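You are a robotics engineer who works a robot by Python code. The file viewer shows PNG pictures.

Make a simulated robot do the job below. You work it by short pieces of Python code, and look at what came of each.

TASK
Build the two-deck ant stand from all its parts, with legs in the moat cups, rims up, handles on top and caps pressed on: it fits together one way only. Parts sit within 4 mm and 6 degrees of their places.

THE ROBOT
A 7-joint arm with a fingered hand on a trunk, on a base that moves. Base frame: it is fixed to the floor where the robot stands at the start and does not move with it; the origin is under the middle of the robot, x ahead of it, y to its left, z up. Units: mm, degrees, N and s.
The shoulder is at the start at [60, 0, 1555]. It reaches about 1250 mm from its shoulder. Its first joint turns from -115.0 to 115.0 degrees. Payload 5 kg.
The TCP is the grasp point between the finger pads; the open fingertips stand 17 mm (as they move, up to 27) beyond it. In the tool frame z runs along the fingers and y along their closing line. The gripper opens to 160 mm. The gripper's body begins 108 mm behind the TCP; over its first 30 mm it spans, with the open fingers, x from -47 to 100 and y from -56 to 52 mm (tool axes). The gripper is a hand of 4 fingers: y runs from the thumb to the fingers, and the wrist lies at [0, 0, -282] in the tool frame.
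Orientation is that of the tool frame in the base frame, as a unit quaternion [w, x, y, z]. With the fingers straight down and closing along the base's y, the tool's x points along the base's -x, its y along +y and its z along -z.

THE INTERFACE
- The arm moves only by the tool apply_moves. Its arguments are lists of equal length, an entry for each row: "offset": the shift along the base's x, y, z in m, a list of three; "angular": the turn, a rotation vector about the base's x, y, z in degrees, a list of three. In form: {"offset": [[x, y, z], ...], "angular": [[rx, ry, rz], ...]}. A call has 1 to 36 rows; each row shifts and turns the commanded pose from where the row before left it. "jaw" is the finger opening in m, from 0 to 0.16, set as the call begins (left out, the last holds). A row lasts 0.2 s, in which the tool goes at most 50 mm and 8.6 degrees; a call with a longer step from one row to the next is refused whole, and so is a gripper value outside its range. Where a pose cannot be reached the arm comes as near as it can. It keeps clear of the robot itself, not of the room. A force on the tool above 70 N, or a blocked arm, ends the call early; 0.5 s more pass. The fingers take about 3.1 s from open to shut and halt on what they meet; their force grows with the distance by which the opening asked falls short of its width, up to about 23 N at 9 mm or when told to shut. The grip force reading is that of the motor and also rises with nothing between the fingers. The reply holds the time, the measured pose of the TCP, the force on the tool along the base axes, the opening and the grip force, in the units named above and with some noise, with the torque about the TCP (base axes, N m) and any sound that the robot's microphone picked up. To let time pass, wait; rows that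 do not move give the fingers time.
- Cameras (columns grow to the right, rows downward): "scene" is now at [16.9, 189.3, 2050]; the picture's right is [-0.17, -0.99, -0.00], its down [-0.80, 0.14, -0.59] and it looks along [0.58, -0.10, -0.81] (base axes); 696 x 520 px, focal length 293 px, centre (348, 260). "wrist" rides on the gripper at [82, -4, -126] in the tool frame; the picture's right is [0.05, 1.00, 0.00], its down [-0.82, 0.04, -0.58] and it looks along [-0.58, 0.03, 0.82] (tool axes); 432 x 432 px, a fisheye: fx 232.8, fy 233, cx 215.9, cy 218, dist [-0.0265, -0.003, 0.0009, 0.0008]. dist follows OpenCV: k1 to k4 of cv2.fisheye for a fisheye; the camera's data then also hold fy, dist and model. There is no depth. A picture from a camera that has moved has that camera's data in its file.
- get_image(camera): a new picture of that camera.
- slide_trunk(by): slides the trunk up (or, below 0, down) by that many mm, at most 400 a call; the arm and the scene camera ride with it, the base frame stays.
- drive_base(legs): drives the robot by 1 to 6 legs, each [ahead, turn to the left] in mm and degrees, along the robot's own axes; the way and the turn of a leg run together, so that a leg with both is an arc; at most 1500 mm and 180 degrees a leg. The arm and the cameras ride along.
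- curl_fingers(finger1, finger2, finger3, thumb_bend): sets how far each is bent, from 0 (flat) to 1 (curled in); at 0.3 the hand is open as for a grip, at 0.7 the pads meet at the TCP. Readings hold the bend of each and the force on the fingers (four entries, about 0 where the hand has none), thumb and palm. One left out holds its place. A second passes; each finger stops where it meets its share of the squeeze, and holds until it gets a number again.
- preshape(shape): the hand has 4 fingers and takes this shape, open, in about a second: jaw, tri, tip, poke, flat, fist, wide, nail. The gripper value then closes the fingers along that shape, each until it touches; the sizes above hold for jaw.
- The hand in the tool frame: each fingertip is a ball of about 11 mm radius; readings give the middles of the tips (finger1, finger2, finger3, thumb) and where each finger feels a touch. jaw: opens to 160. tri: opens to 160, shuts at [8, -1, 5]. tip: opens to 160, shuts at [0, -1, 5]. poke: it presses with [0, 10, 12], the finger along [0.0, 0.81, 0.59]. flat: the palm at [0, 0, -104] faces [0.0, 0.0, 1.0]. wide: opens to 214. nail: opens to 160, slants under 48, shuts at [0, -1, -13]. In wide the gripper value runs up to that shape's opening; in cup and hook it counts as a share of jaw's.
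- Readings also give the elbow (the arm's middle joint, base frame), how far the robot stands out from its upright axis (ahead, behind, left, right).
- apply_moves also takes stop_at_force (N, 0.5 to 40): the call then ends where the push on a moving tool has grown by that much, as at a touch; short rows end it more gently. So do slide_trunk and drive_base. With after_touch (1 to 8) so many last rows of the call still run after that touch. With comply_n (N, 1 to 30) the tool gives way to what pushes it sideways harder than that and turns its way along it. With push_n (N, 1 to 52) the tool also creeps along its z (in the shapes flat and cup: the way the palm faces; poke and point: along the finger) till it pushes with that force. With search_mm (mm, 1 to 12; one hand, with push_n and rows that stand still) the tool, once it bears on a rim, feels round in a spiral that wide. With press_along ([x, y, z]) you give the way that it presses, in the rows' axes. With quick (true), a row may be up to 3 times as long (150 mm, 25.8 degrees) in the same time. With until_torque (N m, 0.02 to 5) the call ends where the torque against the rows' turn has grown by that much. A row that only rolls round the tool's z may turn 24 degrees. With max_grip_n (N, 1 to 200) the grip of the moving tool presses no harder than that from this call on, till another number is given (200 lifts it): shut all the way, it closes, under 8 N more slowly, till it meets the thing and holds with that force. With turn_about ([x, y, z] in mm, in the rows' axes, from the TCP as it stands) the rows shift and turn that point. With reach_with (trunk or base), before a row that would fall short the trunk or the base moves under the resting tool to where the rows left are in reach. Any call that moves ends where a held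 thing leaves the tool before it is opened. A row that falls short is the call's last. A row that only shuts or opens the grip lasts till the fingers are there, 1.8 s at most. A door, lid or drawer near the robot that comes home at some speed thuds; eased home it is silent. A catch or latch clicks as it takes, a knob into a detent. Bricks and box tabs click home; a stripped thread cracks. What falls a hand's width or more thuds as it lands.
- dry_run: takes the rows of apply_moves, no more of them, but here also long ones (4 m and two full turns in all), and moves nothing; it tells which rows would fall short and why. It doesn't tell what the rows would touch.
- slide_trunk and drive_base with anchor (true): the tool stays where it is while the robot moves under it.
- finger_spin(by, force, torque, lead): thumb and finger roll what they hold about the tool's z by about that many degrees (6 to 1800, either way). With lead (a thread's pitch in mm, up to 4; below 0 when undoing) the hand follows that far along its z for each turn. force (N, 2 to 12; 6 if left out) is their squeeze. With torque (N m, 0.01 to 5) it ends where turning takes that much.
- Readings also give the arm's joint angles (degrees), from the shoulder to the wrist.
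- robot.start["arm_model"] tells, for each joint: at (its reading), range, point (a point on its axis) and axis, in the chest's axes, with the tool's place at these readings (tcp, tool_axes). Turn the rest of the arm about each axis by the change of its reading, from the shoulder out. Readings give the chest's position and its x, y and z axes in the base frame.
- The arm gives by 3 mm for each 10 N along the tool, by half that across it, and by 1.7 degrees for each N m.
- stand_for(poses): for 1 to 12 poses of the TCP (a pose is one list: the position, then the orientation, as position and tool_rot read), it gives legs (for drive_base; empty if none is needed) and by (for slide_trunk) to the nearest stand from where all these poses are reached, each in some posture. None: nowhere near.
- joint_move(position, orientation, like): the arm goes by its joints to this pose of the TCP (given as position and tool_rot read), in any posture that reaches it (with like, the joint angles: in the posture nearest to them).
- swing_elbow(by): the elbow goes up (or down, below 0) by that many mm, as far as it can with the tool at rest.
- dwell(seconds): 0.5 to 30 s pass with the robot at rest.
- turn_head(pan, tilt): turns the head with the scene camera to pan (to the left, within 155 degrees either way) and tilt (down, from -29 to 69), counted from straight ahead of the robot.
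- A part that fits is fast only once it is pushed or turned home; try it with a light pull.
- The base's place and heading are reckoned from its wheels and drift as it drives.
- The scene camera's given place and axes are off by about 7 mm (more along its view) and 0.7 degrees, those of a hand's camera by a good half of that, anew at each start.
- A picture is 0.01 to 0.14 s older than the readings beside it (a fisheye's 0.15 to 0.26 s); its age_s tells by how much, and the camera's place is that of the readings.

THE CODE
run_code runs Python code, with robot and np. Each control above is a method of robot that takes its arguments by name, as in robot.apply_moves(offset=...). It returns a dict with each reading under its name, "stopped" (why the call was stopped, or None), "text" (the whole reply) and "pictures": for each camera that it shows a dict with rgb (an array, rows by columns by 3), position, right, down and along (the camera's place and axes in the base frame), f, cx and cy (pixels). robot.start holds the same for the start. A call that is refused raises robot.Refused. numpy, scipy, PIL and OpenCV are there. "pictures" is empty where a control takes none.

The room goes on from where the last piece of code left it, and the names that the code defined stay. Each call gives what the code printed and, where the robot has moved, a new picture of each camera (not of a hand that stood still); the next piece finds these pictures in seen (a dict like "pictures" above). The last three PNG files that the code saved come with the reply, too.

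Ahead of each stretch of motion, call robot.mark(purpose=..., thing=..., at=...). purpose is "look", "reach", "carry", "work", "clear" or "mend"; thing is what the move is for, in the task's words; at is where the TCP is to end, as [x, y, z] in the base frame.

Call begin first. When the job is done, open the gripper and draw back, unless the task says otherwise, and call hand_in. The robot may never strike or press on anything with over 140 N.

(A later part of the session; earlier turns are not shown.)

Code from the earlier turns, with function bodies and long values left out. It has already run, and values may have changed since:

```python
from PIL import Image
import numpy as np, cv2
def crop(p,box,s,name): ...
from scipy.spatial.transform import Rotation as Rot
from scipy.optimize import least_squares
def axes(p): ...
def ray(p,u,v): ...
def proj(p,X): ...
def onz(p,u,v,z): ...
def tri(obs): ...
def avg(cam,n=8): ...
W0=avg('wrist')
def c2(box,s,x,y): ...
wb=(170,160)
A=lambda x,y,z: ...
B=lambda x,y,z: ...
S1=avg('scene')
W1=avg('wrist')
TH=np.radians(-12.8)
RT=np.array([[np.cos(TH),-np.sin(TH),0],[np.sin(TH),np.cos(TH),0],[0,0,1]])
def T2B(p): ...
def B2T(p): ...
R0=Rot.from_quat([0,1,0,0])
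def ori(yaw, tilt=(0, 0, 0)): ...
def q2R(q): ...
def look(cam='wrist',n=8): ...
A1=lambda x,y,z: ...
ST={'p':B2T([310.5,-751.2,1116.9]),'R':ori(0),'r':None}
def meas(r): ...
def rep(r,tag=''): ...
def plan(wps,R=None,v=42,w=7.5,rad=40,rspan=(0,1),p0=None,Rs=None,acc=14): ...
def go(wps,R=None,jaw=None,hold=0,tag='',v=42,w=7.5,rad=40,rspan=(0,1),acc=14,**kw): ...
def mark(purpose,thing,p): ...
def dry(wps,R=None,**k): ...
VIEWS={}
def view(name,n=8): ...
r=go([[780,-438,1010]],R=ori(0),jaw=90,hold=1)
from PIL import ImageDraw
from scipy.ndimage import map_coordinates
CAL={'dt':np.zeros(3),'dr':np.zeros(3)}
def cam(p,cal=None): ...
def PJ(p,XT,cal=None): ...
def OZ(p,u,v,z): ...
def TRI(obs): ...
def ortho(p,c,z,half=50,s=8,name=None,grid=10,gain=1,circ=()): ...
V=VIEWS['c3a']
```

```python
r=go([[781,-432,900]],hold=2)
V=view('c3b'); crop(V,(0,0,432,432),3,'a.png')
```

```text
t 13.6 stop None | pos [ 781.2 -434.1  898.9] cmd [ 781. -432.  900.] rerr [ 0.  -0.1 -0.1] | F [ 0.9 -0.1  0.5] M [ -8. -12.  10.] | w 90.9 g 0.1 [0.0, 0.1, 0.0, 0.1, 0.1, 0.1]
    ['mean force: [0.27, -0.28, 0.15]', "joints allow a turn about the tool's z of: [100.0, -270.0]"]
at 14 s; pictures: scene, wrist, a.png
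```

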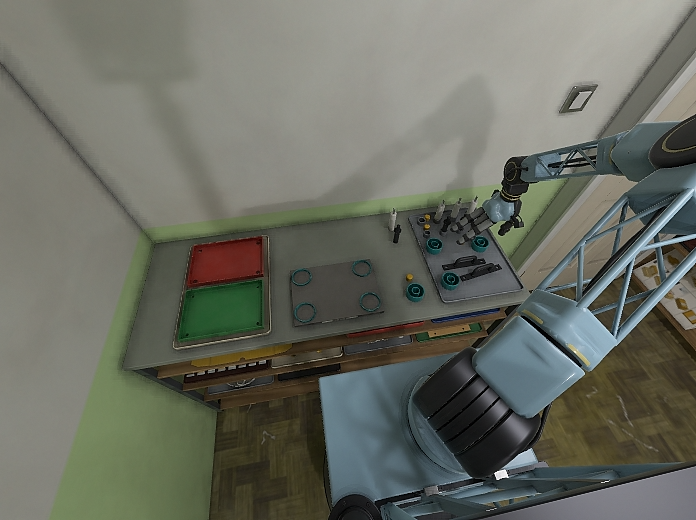

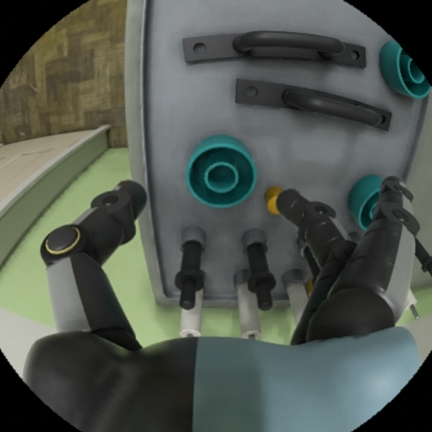

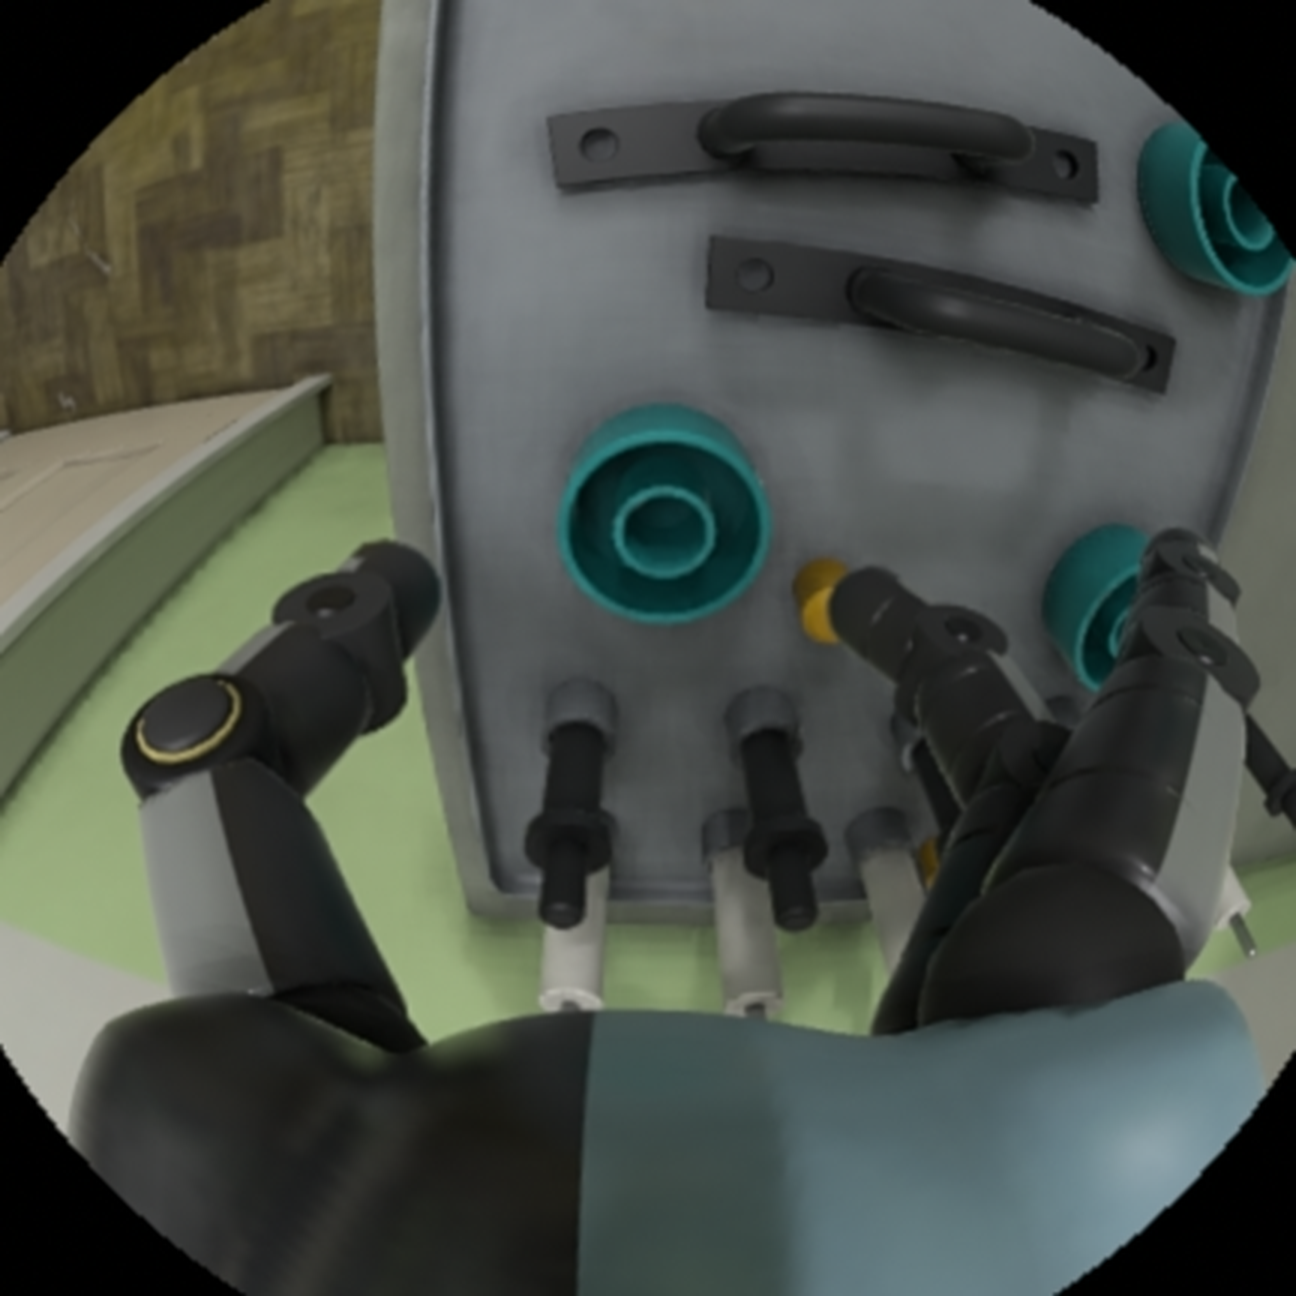

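```python
for k,p in VIEWS.items():
    pp,R=meas(p['r']); print(k,R.inv().apply(np.array(p['position'])-T2B(pp)), np.round(R.inv().apply(axes(p).T),4).tolist())
def rays(p,px,cal=None):
    q=cam(p,cal); px=np.atleast_2d(px); x=(px[:,0]-q['cx'])/q['f']; y=(px[:,1]-q['cy'])/q.get('fy',q['f'])
    if q.get('model')=='fisheye':
        td=np.hypot(x,y)+1e-12; k=q['dist']; t=td.copy()
        for _ in range(8): t=td/(1+k[0]*t**2+k[1]*t**4+k[2]*t**6+k[3]*t**8)
        d=np.stack([x/td*np.sin(t),y/td*np.sin(t),np.cos(t)],1)
    else:
        d=np.stack([x,y,np.ones_like(x)],1); d/=np.linalg.norm(d,axis=1)[:,None]
    return B2T(q['position']),(d@axes(q).T)@RT
def OZs(p,px,z,cal=None):
    o,d=rays(p,px,cal); return o+d*((z-o[2])/d[:,2])[:,None]
def chan(p,ch):
    I=p['rgb'].astype(float); R_,G_,B_=I[...,0],I[...,1],I[...,2]
    return {'L':I.mean(2),'G':G_,'teal':(G_+B_)/2-R_,'tealn':100*((G_+B_)/2-R_)/(I.mean(2)+20),'yel':(R_+G_)/2-B_,'red':R_-G_,'grn':G_-R_,'R':R_,'B':B_}[ch]
def edges(p,P,N,ch,pol,rng=2.5,thr=3):
    # P,N: 3D points and outward normals; pol +1: rises outward, -1 falls, 2 ridge, 0 any
    I=chan(p,ch); a=PJ(p,P); b=PJ(p,P+N*0.5); n=b-a; n/=np.linalg.norm(n,axis=1)[:,None]
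    s=np.arange(-rng-1,rng+1.01,.125); pts=a[:,None]+s[None,:,None]*n[:,None]
    Y=map_coordinates(I,[pts[...,1],pts[...,0]],order=3,mode='nearest')
    g=(Y[:,8:]-Y[:,:-8]) if pol!=2 else (2*Y[:,8:-8]-Y[:,:-16]-Y[:,16:])
    ss=s[4:-4] if pol!=2 else s[8:-8]
    g=np.abs(g) if pol==0 else g*(1 if pol==2 else pol)
    i=g.argmax(1); ok=(i>0)&(i<g.shape[1]-1)&(g.max(1)>thr)
    return (a+ss[i][:,None]*n)[ok],ok
def ring(c,r,arcs=((0,360),),step=5):
    t=np.radians(np.concatenate([np.arange(a,b,step) for a,b in arcs])); N=np.stack([np.cos(t),np.sin(t),0*t],1)
    return np.array(c,float)+r*N,N
def fitc(p,c,r,ch,pol,arcs=((0,360),),fixr=False,rngs=(3,1.5,1.2),thr=3):
    c=np.array(c,float)
    for rng in rngs:
        px,ok=edges(p,*ring(c,r,arcs),ch,pol,rng,thr); X=OZs(p,px,c[2])
        f=lambda x:np.hypot(X[:,0]-x[0],X[:,1]-x[1])-(r if fixr else x[2])
        s=least_squares(f,[c[0],c[1],r],loss='cauchy',f_scale=.3); c[:2]=s.x[:2]; r=r if fixr else s.x[2]
    e=f(s.x); good=np.abs(e)<max(.6,2.5*np.median(np.abs(e)))
    return dict(c=c,r=r,px=px[good],rms=float(np.sqrt(np.mean(e[good]**2))),n=int(good.sum()))
def sh(f,t=''): print(t,np.round(f['c'],2).tolist(),'r %.2f rms %.2f n %d'%(f['r'],f['rms'],f['n']))
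def overlay(p,name,box=None,s=6,circles=(),pts=(),px=(),gain=1):
    if box is None:
        allp=np.vstack([PJ(p,ring(c,r)[0]) for c,r in circles]+[PJ(p,x) for x in pts]); box=(int(allp[:,0].min()-20),int(allp[:,1].min()-20),int(allp[:,0].max()+20),int(allp[:,1].max()+20)); s=min(12,1100/max(box[2]-box[0],box[3]-box[1]))
    im=Image.fromarray(np.clip(255*(p['rgb']/255.)**(1/gain),0,255).astype(np.uint8)).crop(box); im=im.resize((int(im.width*s),int(im.height*s)),Image.BICUBIC); d=ImageDraw.Draw(im)
    T=lambda q:((q[0]-box[0]+.5)*s,(q[1]-box[1]+.5)*s)
    for c,r in circles:
        for q in PJ(p,ring(c,r,step=6)[0]):
            x,y=T(q); d.ellipse([x-1,y-1,x+1,y+1],fill='red')
    for X in pts:
        for q in PJ(p,X):
            x,y=T(q); d.ellipse([x-1.5,y-1.5,x+1.5,y+1.5],fill='magenta')
    for Q in px:
        for q in Q:
            x,y=T(q); d.ellipse([x-1,y-1,x+1,y+1],fill='yellow')
    if name: im.save(name)
    return im
Va,Vb=VIEWS['c3a'],VIEWS['c3b']
for z in (840,845,850):
    for V,px in ((Va,(670,421)),(Vb,(664,531))):
        c=OZ(V,*c2((0,0),3,*px),z)
        sh(fitc(V,c,29,'G',2),'outer'); sh(fitc(V,c,13,'G',2),'inner')
for n,a,b in [('hB1',(626,173),(599,146)),('hB2',(945,174),(1066,165)),('hA1',(729,258),(755,274)),('leg3',(595,682),(562,914)),('leg2',(767,686),(796,916)),('cup1',(1089,193),(1250,213))]:
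    print(n,TRI([(Va,*c2((0,0),3,*a)),(Vb,*c2((0,0),3,*b))]))
```

```text
c3a [  80.8   -5.7 -124.4] [[0.0533, 0.9986, 0.0002], [-0.8167, 0.0437, -0.5754], [-0.5746, 0.0305, 0.8179]]
c3b [  81.1   -4.5 -125.5] [[0.0541, 0.9985, 0.0008], [-0.8174, 0.0447, -0.5743], [-0.5735, 0.0304, 0.8187]]
outer [783.91, -431.7, 840.0] r 28.90 rms 0.20 n 69
inner [784.03, -431.93, 840.0] r 13.25 rms 0.21 n 72
outer [785.92, -429.66, 840.0] r 29.03 rms 0.19 n 71
inner [785.99, -429.56, 840.0] r 13.57 rms 0.24 n 71
outer [782.47, -431.92, 845.0] r 28.40 rms 0.21 n 70
inner [782.6, -432.15, 845.0] r 13.03 rms 0.20 n 72
outer [783.59, -429.9, 845.0] r 28.24 rms 0.19 n 72
inner [783.65, -429.79, 845.0] r 13.19 rms 0.24 n 72
outer [781.03, -432.15, 850.0] r 27.91 rms 0.21 n 70
inner [781.17, -432.38, 850.0] r 12.80 rms 0.20 n 72
outer [781.25, -430.15, 850.0] r 27.46 rms 0.19 n 72
inner [781.31, -430.04, 850.0] r 12.83 rms 0.22 n 72
hB1 (array([ 669.2, -457.5,  775.7]), [0.5, 0.5])
hB2 (array([ 654.3, -320. ,  831.5]), [0.7, 0.7])
hA1 (array([ 708.1, -415.2,  866.4]), [0.2, 0.2])
leg3 (array([ 870.5, -456.3,  912. ]), [1.7, 1.7])
leg2 (array([ 867.5, -388. ,  913.5]), [0.8, 0.8])
cup1 (array([ 644. , -255.4,  850.2]), [1.0, 1.0])
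at 14 s; pictures: none, as the robot has not moved
```

```python
np.set_printoptions(precision=2,suppress=True,linewidth=170)
for i in range(5):
    r=robot.dwell(seconds=0.5); q=robot.get_image(camera='wrist')['pictures']['wrist']
    print(B2T(r['position']),r['tool_rot'],B2T(q['position']),np.round(B2T(q['along'])*1000,1),r['joint angles'],r['chest position'])
print(B2T(Va['position']),B2T(Vb['position']),B2T(Va['along'])*1000,B2T(Vb['along'])*1000)
```

```text
[ 781.19 -434.12  899.  ] [0.001, 0.112, 0.994, 0.0] [ 699.75 -438.57 1024.3 ] [ 575.6   30.2 -817.1] [64.3, 56.7, 40.2, 94.2, 132.9, -47.5, 86.6] [147.2, -33.8, 1224.3]
[ 781.19 -434.12  899.1 ] [0.001, 0.112, 0.994, 0.0] [ 699.75 -438.57 1024.4 ] [ 575.6   30.2 -817.1] [64.3, 56.7, 40.2, 94.2, 132.9, -47.5, 86.6] [147.2, -33.8, 1224.3]
[ 781.19 -434.12  899.1 ] [0.001, 0.112, 0.994, 0.0] [ 699.75 -438.57 1024.3 ] [ 575.6   30.2 -817.1] [64.3, 56.7, 40.2, 94.2, 132.9, -47.5, 86.6] [147.2, -33.8, 1224.3]
[ 781.19 -434.12  899.1 ] [0.001, 0.112, 0.994, 0.0] [ 699.75 -438.57 1024.3 ] [ 575.6   30.2 -817.1] [64.3, 56.7, 40.2, 94.2, 132.9, -47.5, 86.6] [147.2, -33.8, 1224.3]
[ 781.19 -434.12  899.  ] [0.001, 0.112, 0.994, 0.0] [ 699.75 -438.57 1024.3 ] [ 575.6   30.2 -817.1] [64.3, 56.7, 40.2, 94.2, 132.9, -47.5, 86.6] [147.2, -33.8, 1224.3]
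[ 699.49 -445.09 1134.1 ] [ 699.85 -438.55 1024.2 ] [ 576.25   30.12 -816.7 ] [ 575.13   30.07 -817.4 ]
at 16 s; pictures: scene, wrist
```

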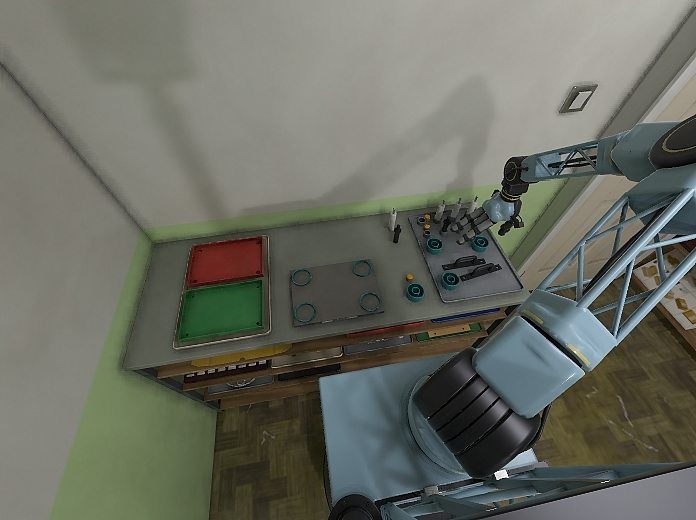

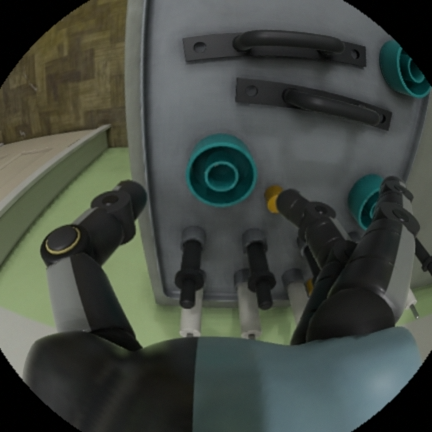

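```python
ST['r']=r
Vc=view('c3c')
for V in (Vb,Vc):
    c=OZ(V,221,176,848); sh(fitc(V,c,28,'G',2),'outer')
ims=[robot.get_image(camera='wrist')['pictures']['wrist'] for i in range(6)]
def shift(a,b,box):
    a=cv2.cvtColor(a,cv2.COLOR_RGB2GRAY).astype(np.float32)[box[1]:box[3],box[0]:box[2]]; b=cv2.cvtColor(b,cv2.COLOR_RGB2GRAY).astype(np.float32)[box[1]:box[3],box[0]:box[2]]
    M=np.eye(2,3,dtype=np.float32); cv2.findTransformECC(a,b,M,cv2.MOTION_TRANSLATION,(3,100,1e-6),None,3); return M[:,2]
for q in ims+[Vb,seen['wrist']]:
    print(q['age_s'],shift(Vc['rgb'],q['rgb'],(170,20,380,200)),shift(Vc['rgb'],q['rgb'],(45,215,95,300)),np.abs(q['rgb'].astype(float)-Vc['rgb']).mean())
for q in (Va,W0,W1): print(shift(Vc['rgb'],q['rgb'],(150,350,300,420)))
```

```text
outer [782.18, -430.04, 848.0] r 27.77 rms 0.19 n 72
outer [781.36, -429.99, 848.0] r 27.77 rms 0.20 n 72
0.197 [-0.01 -0.01] [-0.  0.] 4.171053383630544
0.197 [-0.01  0.  ] [-0.  0.] 8.252802426268861
0.197 [-0.  0.] [-0.01 -0.  ] 3.4803383630544125
0.197 [-0.01 -0.  ] [0. 0.] 0.608056841563786
0.197 [-0.  0.] [ 0. -0.] 7.0396483481938725
0.197 [-0. -0.] [-0.  0.] 3.3795492541152266
0.216 [-0.02  0.76] [ 0.01 -0.  ] 1.2660590277777777
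0.197 [-0.  0.] [-0.  0.] 7.5887542152492
[-0.04  0.42]
[-2.67 55.25]
[-0.42  1.09]
at 16 s; pictures: none, as the robot has not moved
```

```python
def view(name,n=6,settle=True):
    if settle: ST['r']=robot.dwell(seconds=0.5)
    p=look('wrist',n); p['r']=ST['r']; p['cmd']=(ST['p'].copy(),ST['R']); p['tcp']=meas(ST['r'])[0]; VIEWS[name]=p; return p
ST['p']=meas(r)[0]; Vc['tcp']=ST['p'].copy()
def tipsT(r):
    p,R=meas(r); return p+B2T(R.apply(np.array(r['fingertips'])))
def sphere(p,c,rad=11):
    o=B2T(cam(p)['position']); d=c-o; L=np.linalg.norm(d); d/=L; a=np.cross(d,[1,0,0]); a/=np.linalg.norm(a); b=np.cross(d,a)
    t=np.radians(np.arange(0,360,10)); N=np.outer(np.cos(t),a)+np.outer(np.sin(t),b)
    return c-d*rad*rad/L+rad*np.sqrt(1-rad*rad/L/L)*N,N
tp=np.mean([tipsT(q) for q in (Va['r'],Vb['r'],Vc['r'])],0)
print(Va['r']['fingertips'],Vb['r']['fingertips'],Vc['r']['fingertips'])
tp=tipsT(Vc['r'])
overlay(Vc,'a.png',(90,150,420,250),4.5,pts=[sphere(Vc,t)[0] for t in tp],gain=1.6)
overlay(Vc,'b.png',(175,125,270,215),11,circles=[((783.7,-429.8,843),30),((783.7,-429.8,815),30)],gain=1.2)
```

```text
[[30.9, 125.3, -14.9], [-0.3, 56.0, 5.9], [-30.0, 125.2, -14.9], [0.2, -57.7, 3.8]] [[30.9, 125.3, -14.9], [-0.3, 56.0, 5.9], [-30.0, 125.2, -14.9], [0.2, -57.7, 3.8]] [[30.9, 125.3, -14.9], [-0.3, 56.0, 5.9], [-30.0, 125.2, -14.9], [0.2, -57.7, 3.8]]
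at 16 s; pictures: a.png, b.png
```

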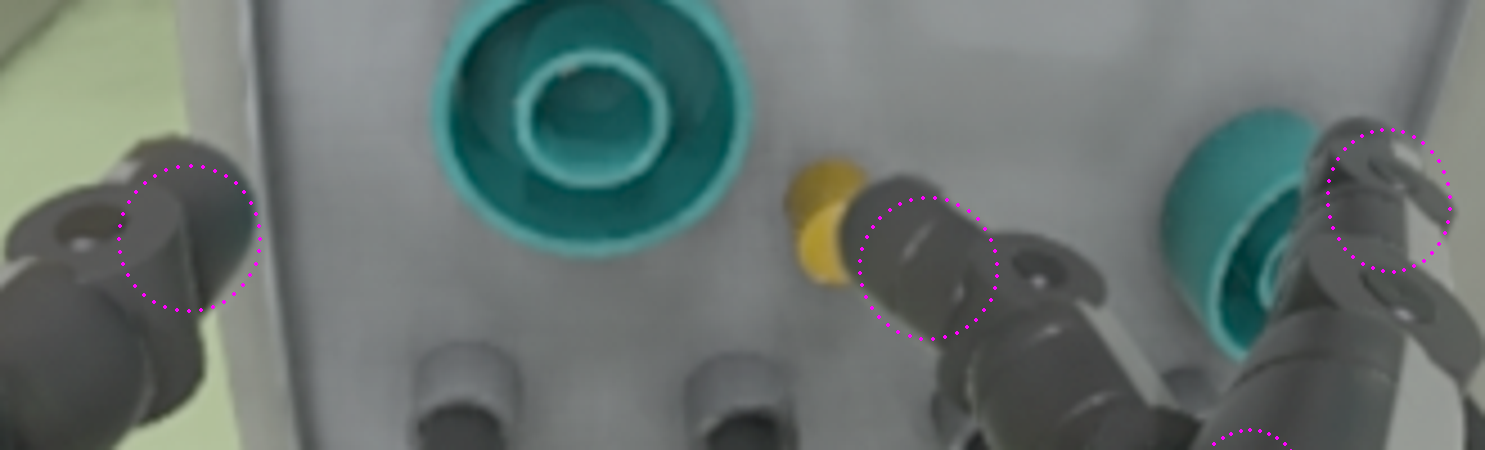

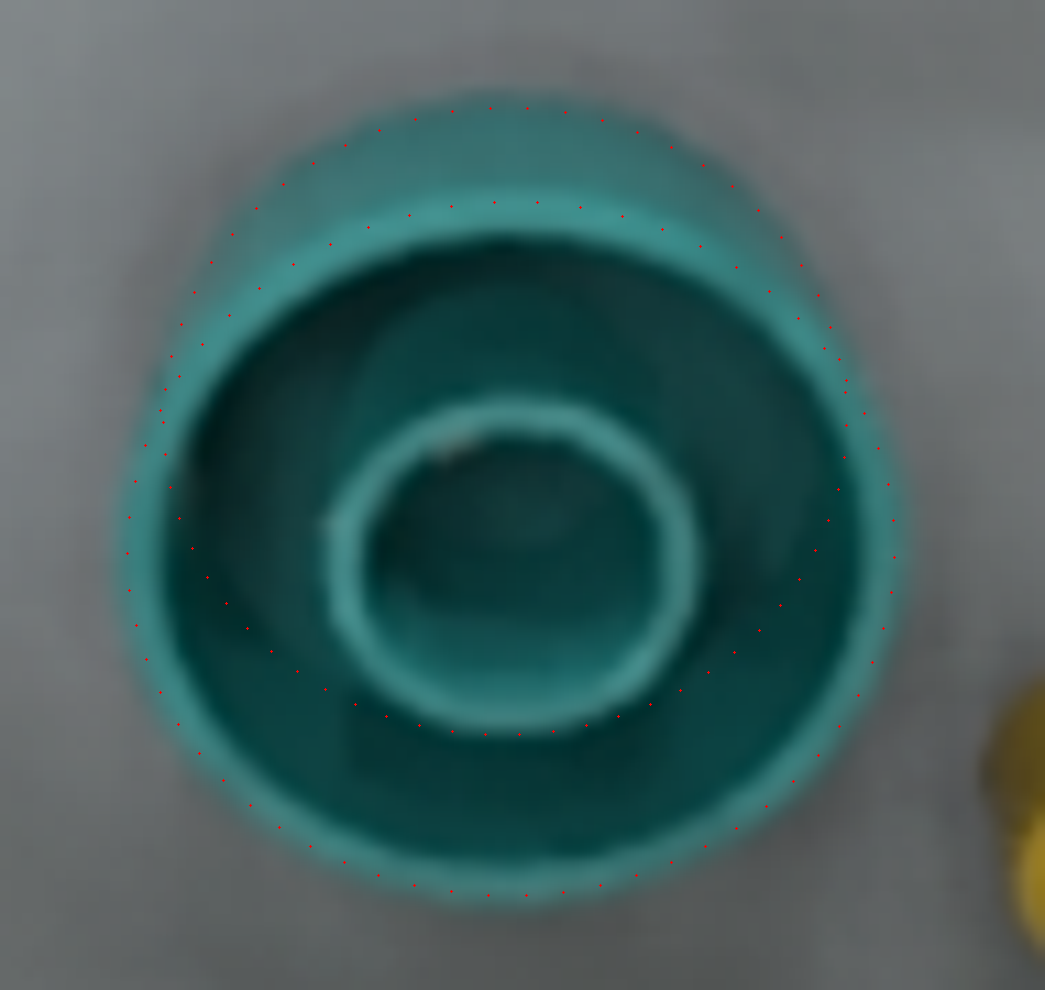

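```python
def grip(n=10,tag='grip'):
    r=robot.apply_moves(offset=[[0,0,0]],angular=[[0,0,0]],jaw=0.0,max_grip_n=n); ST['r']=r; rep(r,tag); print('    tips',r['fingertips']); return r
r=go([[782.5,-431,839]],jaw=78,hold=1)
V=view('c3d')
mark('carry','moat cup',[760,-130,845])
r=grip(10)
V=view('c3e'); print(V['r']['text']); crop(V,(100,120,340,300),5,'a.png')
for V in (VIEWS['c3c'],VIEWS['c3d'],VIEWS['c3e']):
    for z in (840,843,846):
        sh(fitc(V,(783.5,-430,z),13.2,'G',2),'inner')
```

```text
t 17.6 stop None | pos [ 783.   -429.91  841.9 ] cmd [ 782.5 -431.   839. ] rerr [ 0.03 -0.23  0.17] | F [-0.29 -0.99  4.8 ] M [175.  -1. -20.] | w 77.1 g 0.0 [0.0, 5.3, 0.1, 0.1, 0.5, 0.0]
    ['touch: [-, [1.8, 48.8, 18.4], -, [2.8, -59.0, 18.4]]', "joints allow a turn about the tool's z of: [100.0, -270.0]"]
grip t 18.8 stop None | pos [ 782.78 -428.94  842.2 ] cmd [ 782.5 -431.   839. ] rerr [ 0.25 -0.2   0.06] | F [-0.28  0.35  6.7 ] M [ 56.  23. -20.] | w 70.2 g 0.0 [0.1, 3.9, 0.0, 0.0, 2.7, 0.0]
    ['mean force: [0.56, -0.71, 6.55]', 'touch: [-, [1.1, 47.2, 17.2], -, [1.1, -53.3, 18.0]]', "joints allow a turn about the tool's z of: [100.0, -270.0]"]
    tips [[29.5, 123.2, -14.9], [0.6, 46.3, 6.1], [-30.0, 125.2, -14.9], [0.4, -46.4, 3.8]]
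time_s: 19.3
position: [668.2, -592.2, 842.3]
tool_rot: [0.001, 0.111, 0.994, 0.001]
contact_force: [-0.1, -0.5, 7.2]
mean force: [0.03, 0.18, 6.91]
moment: [-0.05, -0.01, 0.01]
width: 61.6
grasp_force: 0.1
shape: tip
bend: [0.02, 0.54, 0.01, 0.55]
finger forces: [0.1, 3.0, 0.0, 0.0, 3.8, 0.1]
fingertips: [[29.5, 123.2, -14.9], [0.5, 42.3, 6.9], [-30.0, 125.2, -14.9], [0.0, -43.4, 4.2]]
touch: [-, [0.9, 41.4, 17.8], -, [0.8, -49.1, 17.7]]
joint angles: [62.5, 61.2, 37.9, 93.3, 129.3, -44.0, 89.2]
elbow: [347.6, -481.4, 1435.7]
trunk travel left (down, up): [-580.0, 410.0]
robot x, y, heading: [147.8, -30.0, -12.9]
stands out: [687.0, 310.0, 350.0, 518.0]
chest position: [146.1, -34.0, 1226.5]
chest axes: [[0.9752, -0.2213, 0.0002], [0.2213, 0.9752, 0.0], [-0.0002, 0.0001, 1.0]]
head pan, tilt: [-9.9, 53.9]
inner [785.15, -429.51, 840.0] r 13.55 rms 0.20 n 72
inner [783.76, -429.66, 843.0] r 13.33 rms 0.19 n 72
inner [782.37, -429.81, 846.0] r 13.11 rms 0.19 n 72
inner [784.82, -430.3, 840.0] r 14.24 rms 0.21 n 16
inner [786.16, -430.24, 843.0] r 13.91 rms 0.23 n 52
inner [784.53, -430.18, 846.0] r 13.21 rms 0.30 n 63
inner [787.14, -428.59, 840.0] r 14.21 rms 0.22 n 57
inner [785.1, -428.67, 843.0] r 13.86 rms 0.22 n 55
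inner [783.09, -428.78, 846.0] r 13.52 rms 0.21 n 55
at 19 s; pictures: scene, wrist, a.png
```

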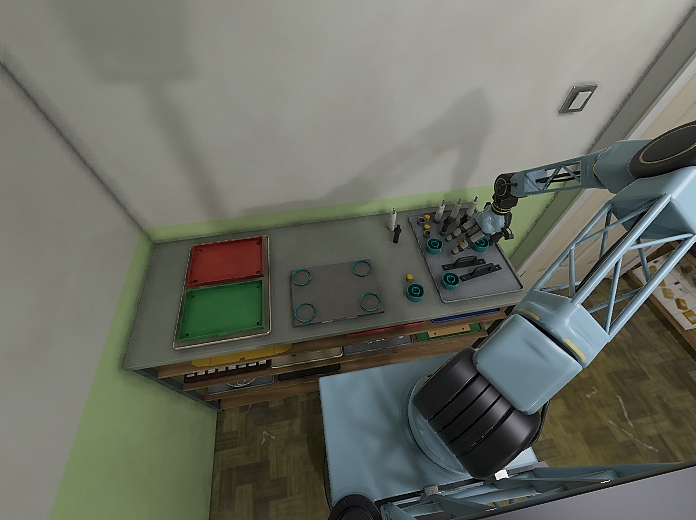

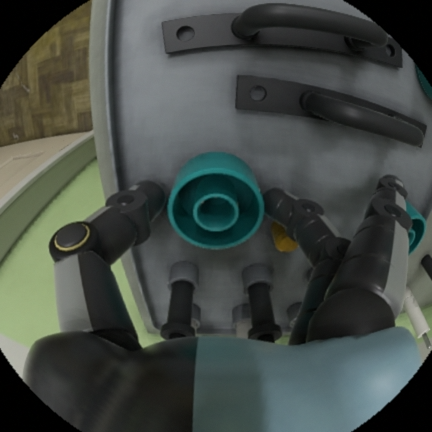

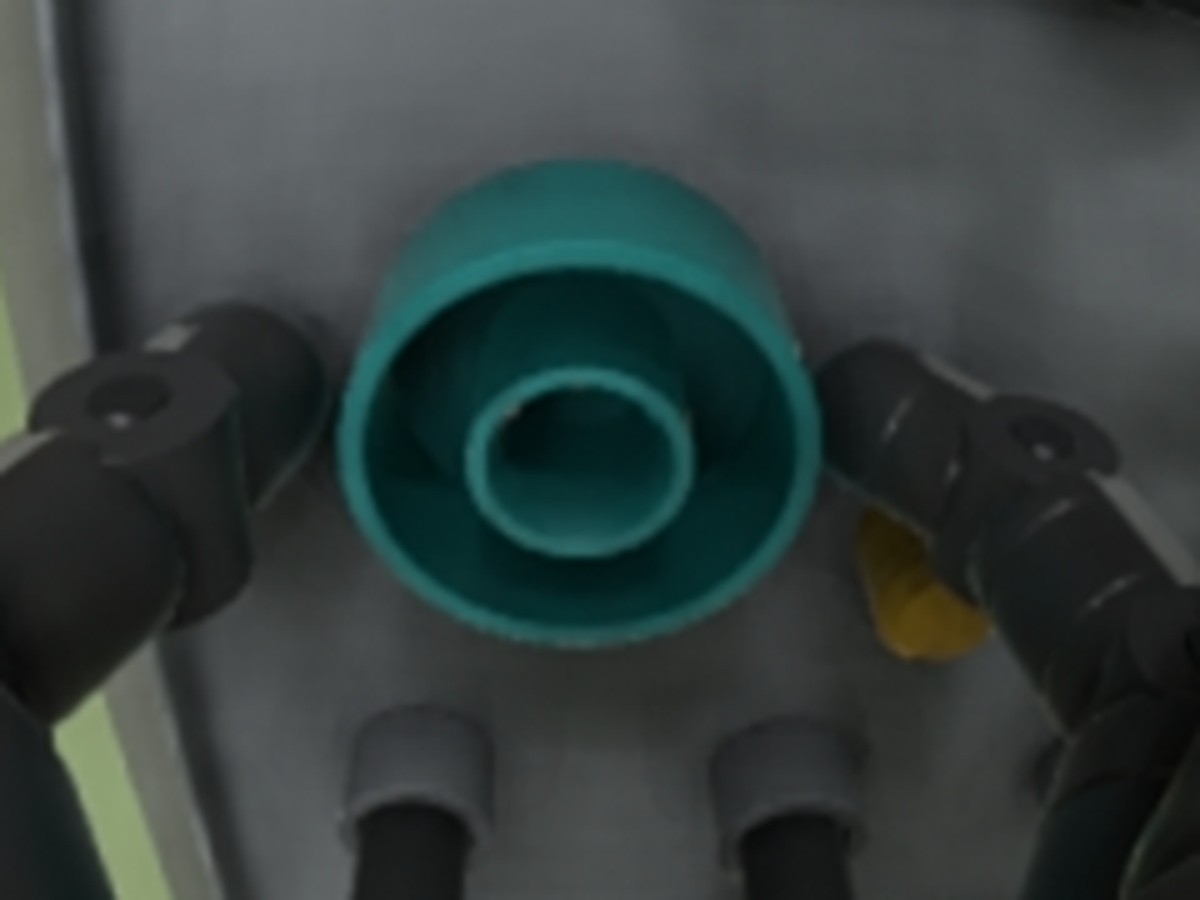

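```python
mark('reach','moat cup',[782.5,-430,849])
r=go([[782.5,-430,849]],jaw=66,hold=1)
mark('carry','moat cup',[760,-130,845])
r=grip(10)
V=view('c3f'); rep(V['r']); print(V['r']['fingertips']); crop(V,(100,120,340,300),5,'a.png')
```

```text
t 20.3 stop None | pos [ 783.19 -428.94  849.8 ] cmd [ 782.5 -430.   849. ] rerr [-0.01  0.11 -0.06] | F [0.27 1.09 0.4 ] M [  2. -10.  10.] | w 65.6 g 0.1 [0.0, 0.0, 0.0, 0.1, 0.0, 0.0]
    ["joints allow a turn about the tool's z of: [100.0, -270.0]"]
grip t 21.6 stop None | pos [ 783.19 -428.94  849.5 ] cmd [ 782.5 -430.   849. ] rerr [-0.01  0.11 -0.06] | F [ 0.28 -0.35 -0.5 ] M [  9. -39.  60.] | w 54.6 g 10.0 [0.1, 8.5, 0.0, 0.0, 8.5, 0.0]
    ['mean force: [-0.08, 0.03, -0.09]', 'touch: [-, [-0.7, 29.2, 5.6], -, [1.0, -29.8, 4.4]]', "joints allow a turn about the tool's z of: [100.0, -270.0]"]
    tips [[30.3, 110.8, -3.8], [0.4, 37.0, 5.6], [-30.3, 116.0, -7.1], [-0.1, -40.2, 3.5]]
 t 22.1 stop None | pos [ 783.19 -428.94  849.5 ] cmd [ 782.5 -430.   849. ] rerr [-0.01  0.11 -0.06] | F [ 0.1   0.02 -0.2 ] M [ 8. 12. 10.] | w 54.2 g 9.4 [0.0, 8.9, 0.0, 0.1, 8.9, 0.1]
    ['mean force: [-0.03, 0.04, -0.08]', 'touch: [-, [-1.5, 29.0, 5.7], -, [1.0, -30.6, 4.5]]']
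[[30.1, 100.7, 2.2], [0.4, 37.0, 5.6], [-31.0, 106.0, -1.2], [-0.1, -40.2, 3.5]]
at 22 s; pictures: scene, wrist, a.png
```

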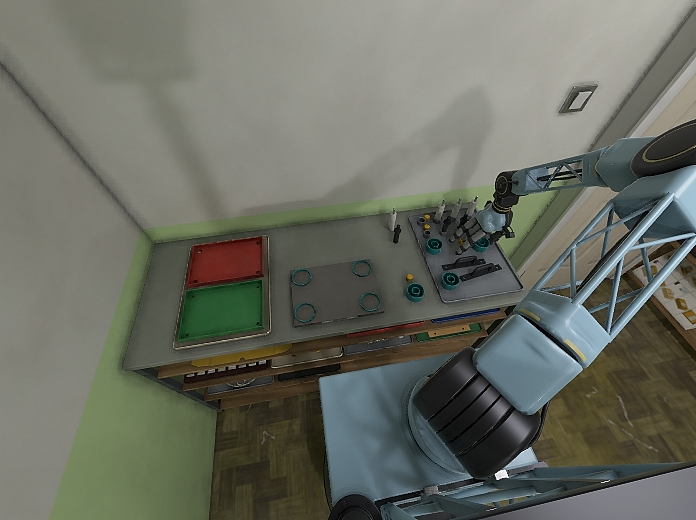

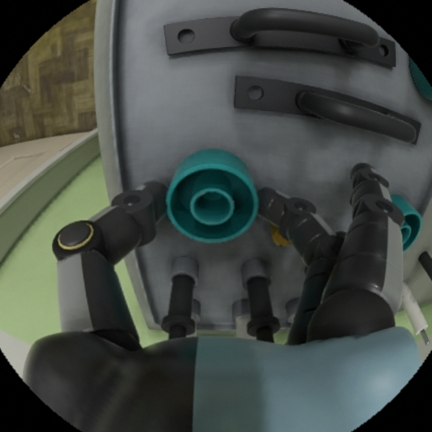

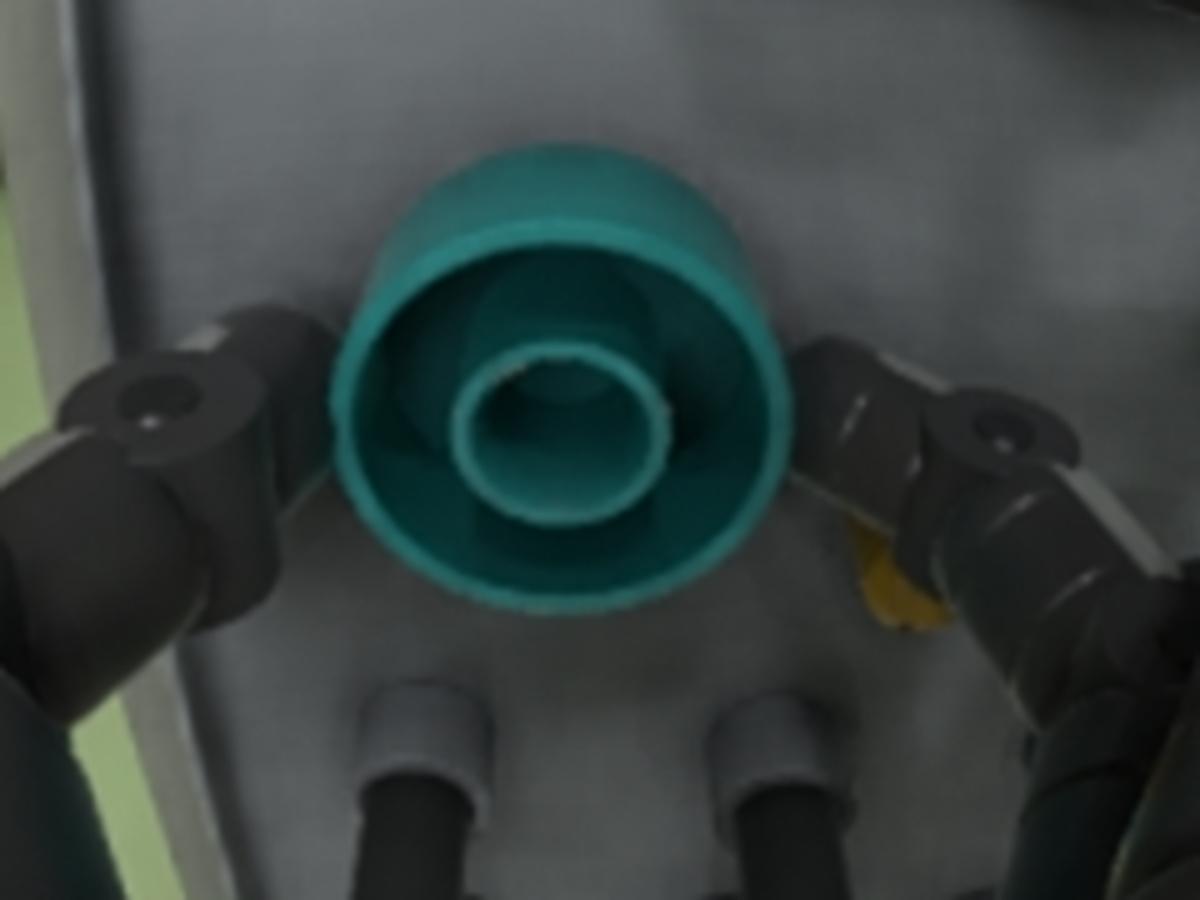

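```python
V=view('c3g'); print(V['r']['text']); crop(V,(100,120,420,300),4,'a.png')
```

```text
time_s: 22.6
position: [668.7, -591.8, 849.5]
tool_rot: [-0.001, 0.112, 0.994, 0.0]
contact_force: [-0.1, -0.1, 1.3]
mean force: [0.0, -0.08, -0.22]
moment: [-0.01, 0.0, 0.02]
width: 54.2
grasp_force: 9.9
shape: tip
bend: [0.24, 0.57, 0.24, 0.56]
finger forces: [0.0, 9.0, 0.0, 0.1, 8.9, 0.0]
fingertips: [[29.9, 97.9, 3.7], [0.4, 37.0, 5.6], [-30.2, 96.1, 4.1], [-0.1, -40.2, 3.5]]
touch: [-, [-1.5, 29.0, 6.4], -, [0.6, -30.1, 4.0]]
joint angles: [62.8, 60.6, 38.2, 93.6, 129.7, -44.5, 89.1]
elbow: [343.8, -479.0, 1440.1]
trunk travel left (down, up): [-580.0, 410.0]
robot x, y, heading: [147.8, -30.0, -12.9]
stands out: [687.0, 310.0, 350.0, 516.0]
chest position: [146.3, -34.3, 1226.5]
chest axes: [[0.9752, -0.2213, -0.0001], [0.2213, 0.9752, 0.0002], [0.0001, -0.0002, 1.0]]
head pan, tilt: [-9.9, 53.9]
at 23 s; pictures: scene, wrist, a.png
```

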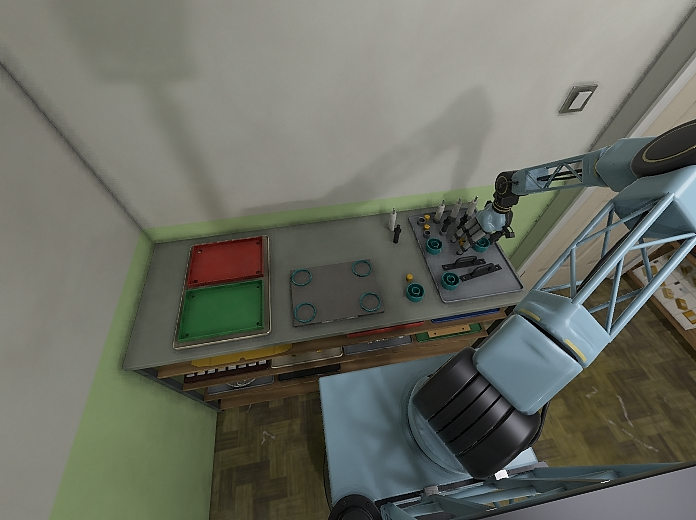

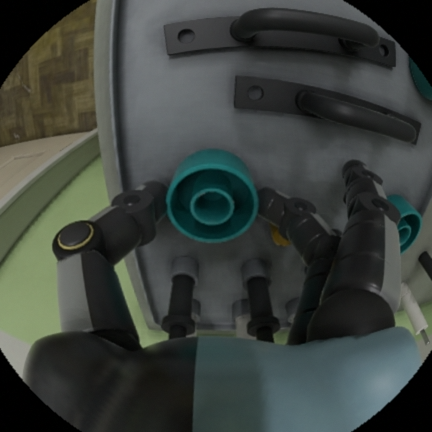

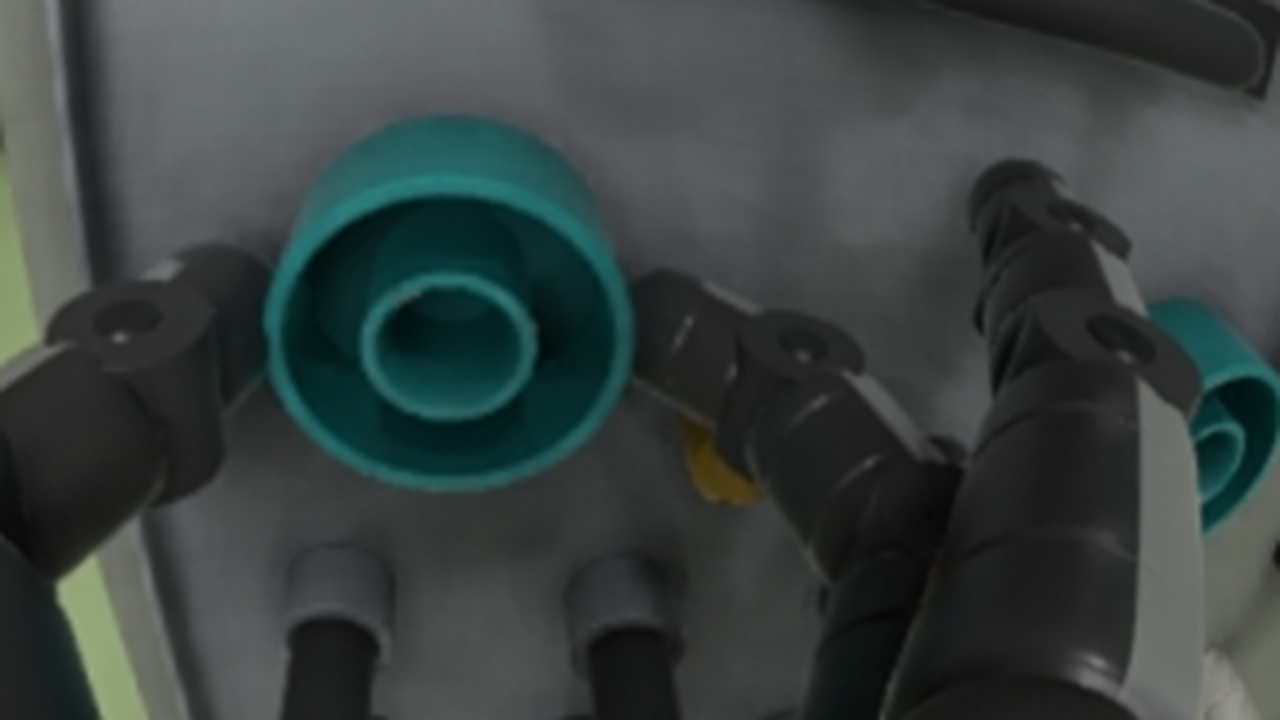

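```python
mark('carry','moat cup',[762,259,853])
r=go([[782,-429,950],[765,-130,965],[772,255,950]],rad=70)
V=view('r1a'); rep(V['r']); crop(V,(0,0,432,432),3,'a.png')
```

```text
t 27.2 stop None | pos [773.43 254.99 948.7 ] cmd [772. 255. 950.] rerr [-0.24  0.09 -0.06] | F [-0.03 -0.31 -1.  ] M [  4. -20. -10.] | w 54.2 g 9.9 [0.1, 8.9, 0.1, 0.0, 8.9, 0.0]
    ['touch: [-, [-0.4, 29.0, 5.9], -, [1.0, -30.0, 4.1]]', "joints allow a turn about the tool's z of: [40.0, -340.0]"]
 t 27.8 stop None | pos [773.33 254.97 948.8 ] cmd [772. 255. 950.] rerr [-0.11 -0.01 -0.06] | F [-0.72  0.45 -0.9 ] M [-40.  42.  30.] | w 54.2 g 10.2 [0.1, 9.0, 0.0, 0.0, 8.9, 0.0]
    ['mean force: [-0.16, -0.26, -0.22]', 'touch: [-, [-1.8, 30.0, 6.3], -, [1.0, -29.9, 4.0]]']
at 28 s; pictures: scene, wrist, a.png
```

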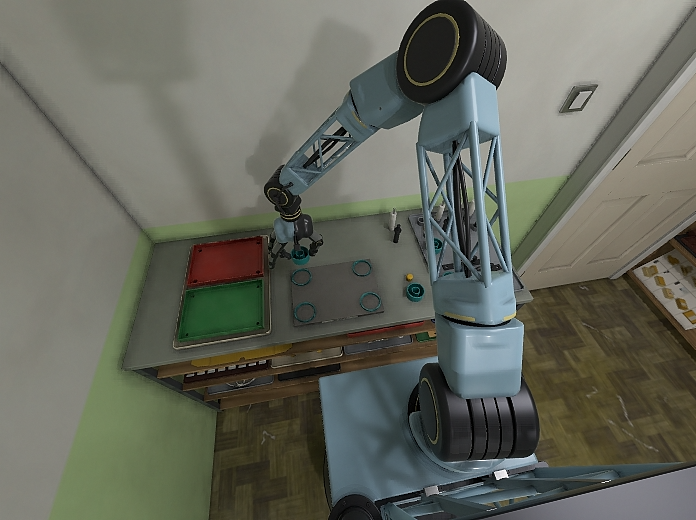

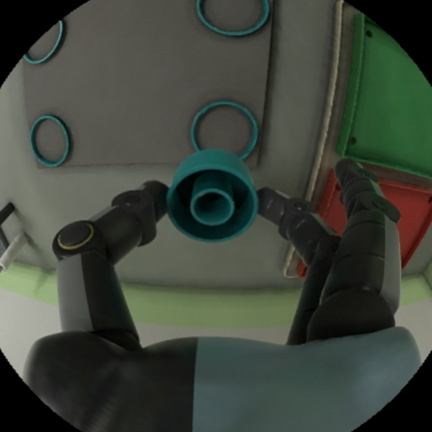

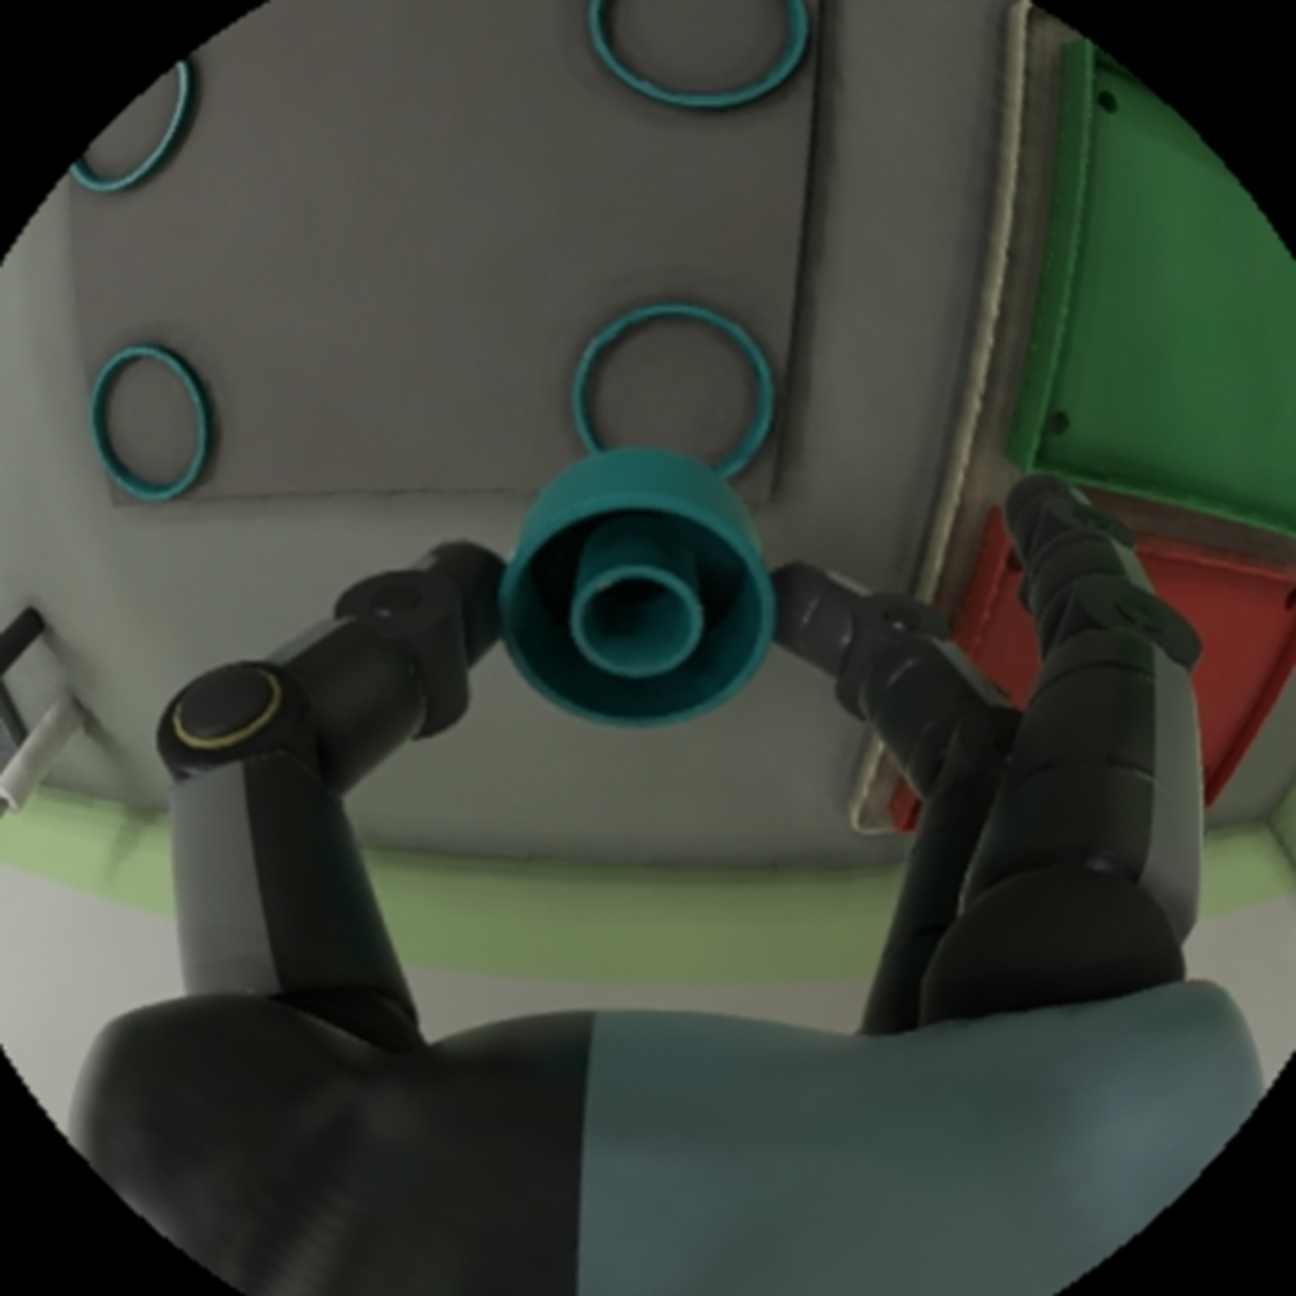

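```python
OBS=[]  # (view, feature, px)
def addc(vn,fn,px,z,r,ch,pol,arcs=((0,360),),s=3,show=True,**k):
    p=VIEWS[vn]; c=OZ(p,*c2((0,0),s,*px),z) if len(px)==2 else np.array(px,float)
    f=fitc(p,c,r,ch,pol,arcs,**k)
    if show: sh(f,vn+' '+fn)
    global OBS
    OBS=[o for o in OBS if not(o[0]==vn and o[1]==fn)]+[(vn,fn,PJ(p,f['c'])[0])]; return f
ims=[]
for vn in ('c3a','c3c','c3g','c3e'):
    ims.append(np.array(ortho(VIEWS[vn],(685,-370),828,(45,115),5,gain=1.5)))
Image.fromarray(np.vstack(ims[:3])).save('a.png')
ortho(VIEWS['r1a'],(700,150),830,(120,170),4,'b.png',grid=20)
```

```text
at 28 s; pictures: a.png, b.png
```

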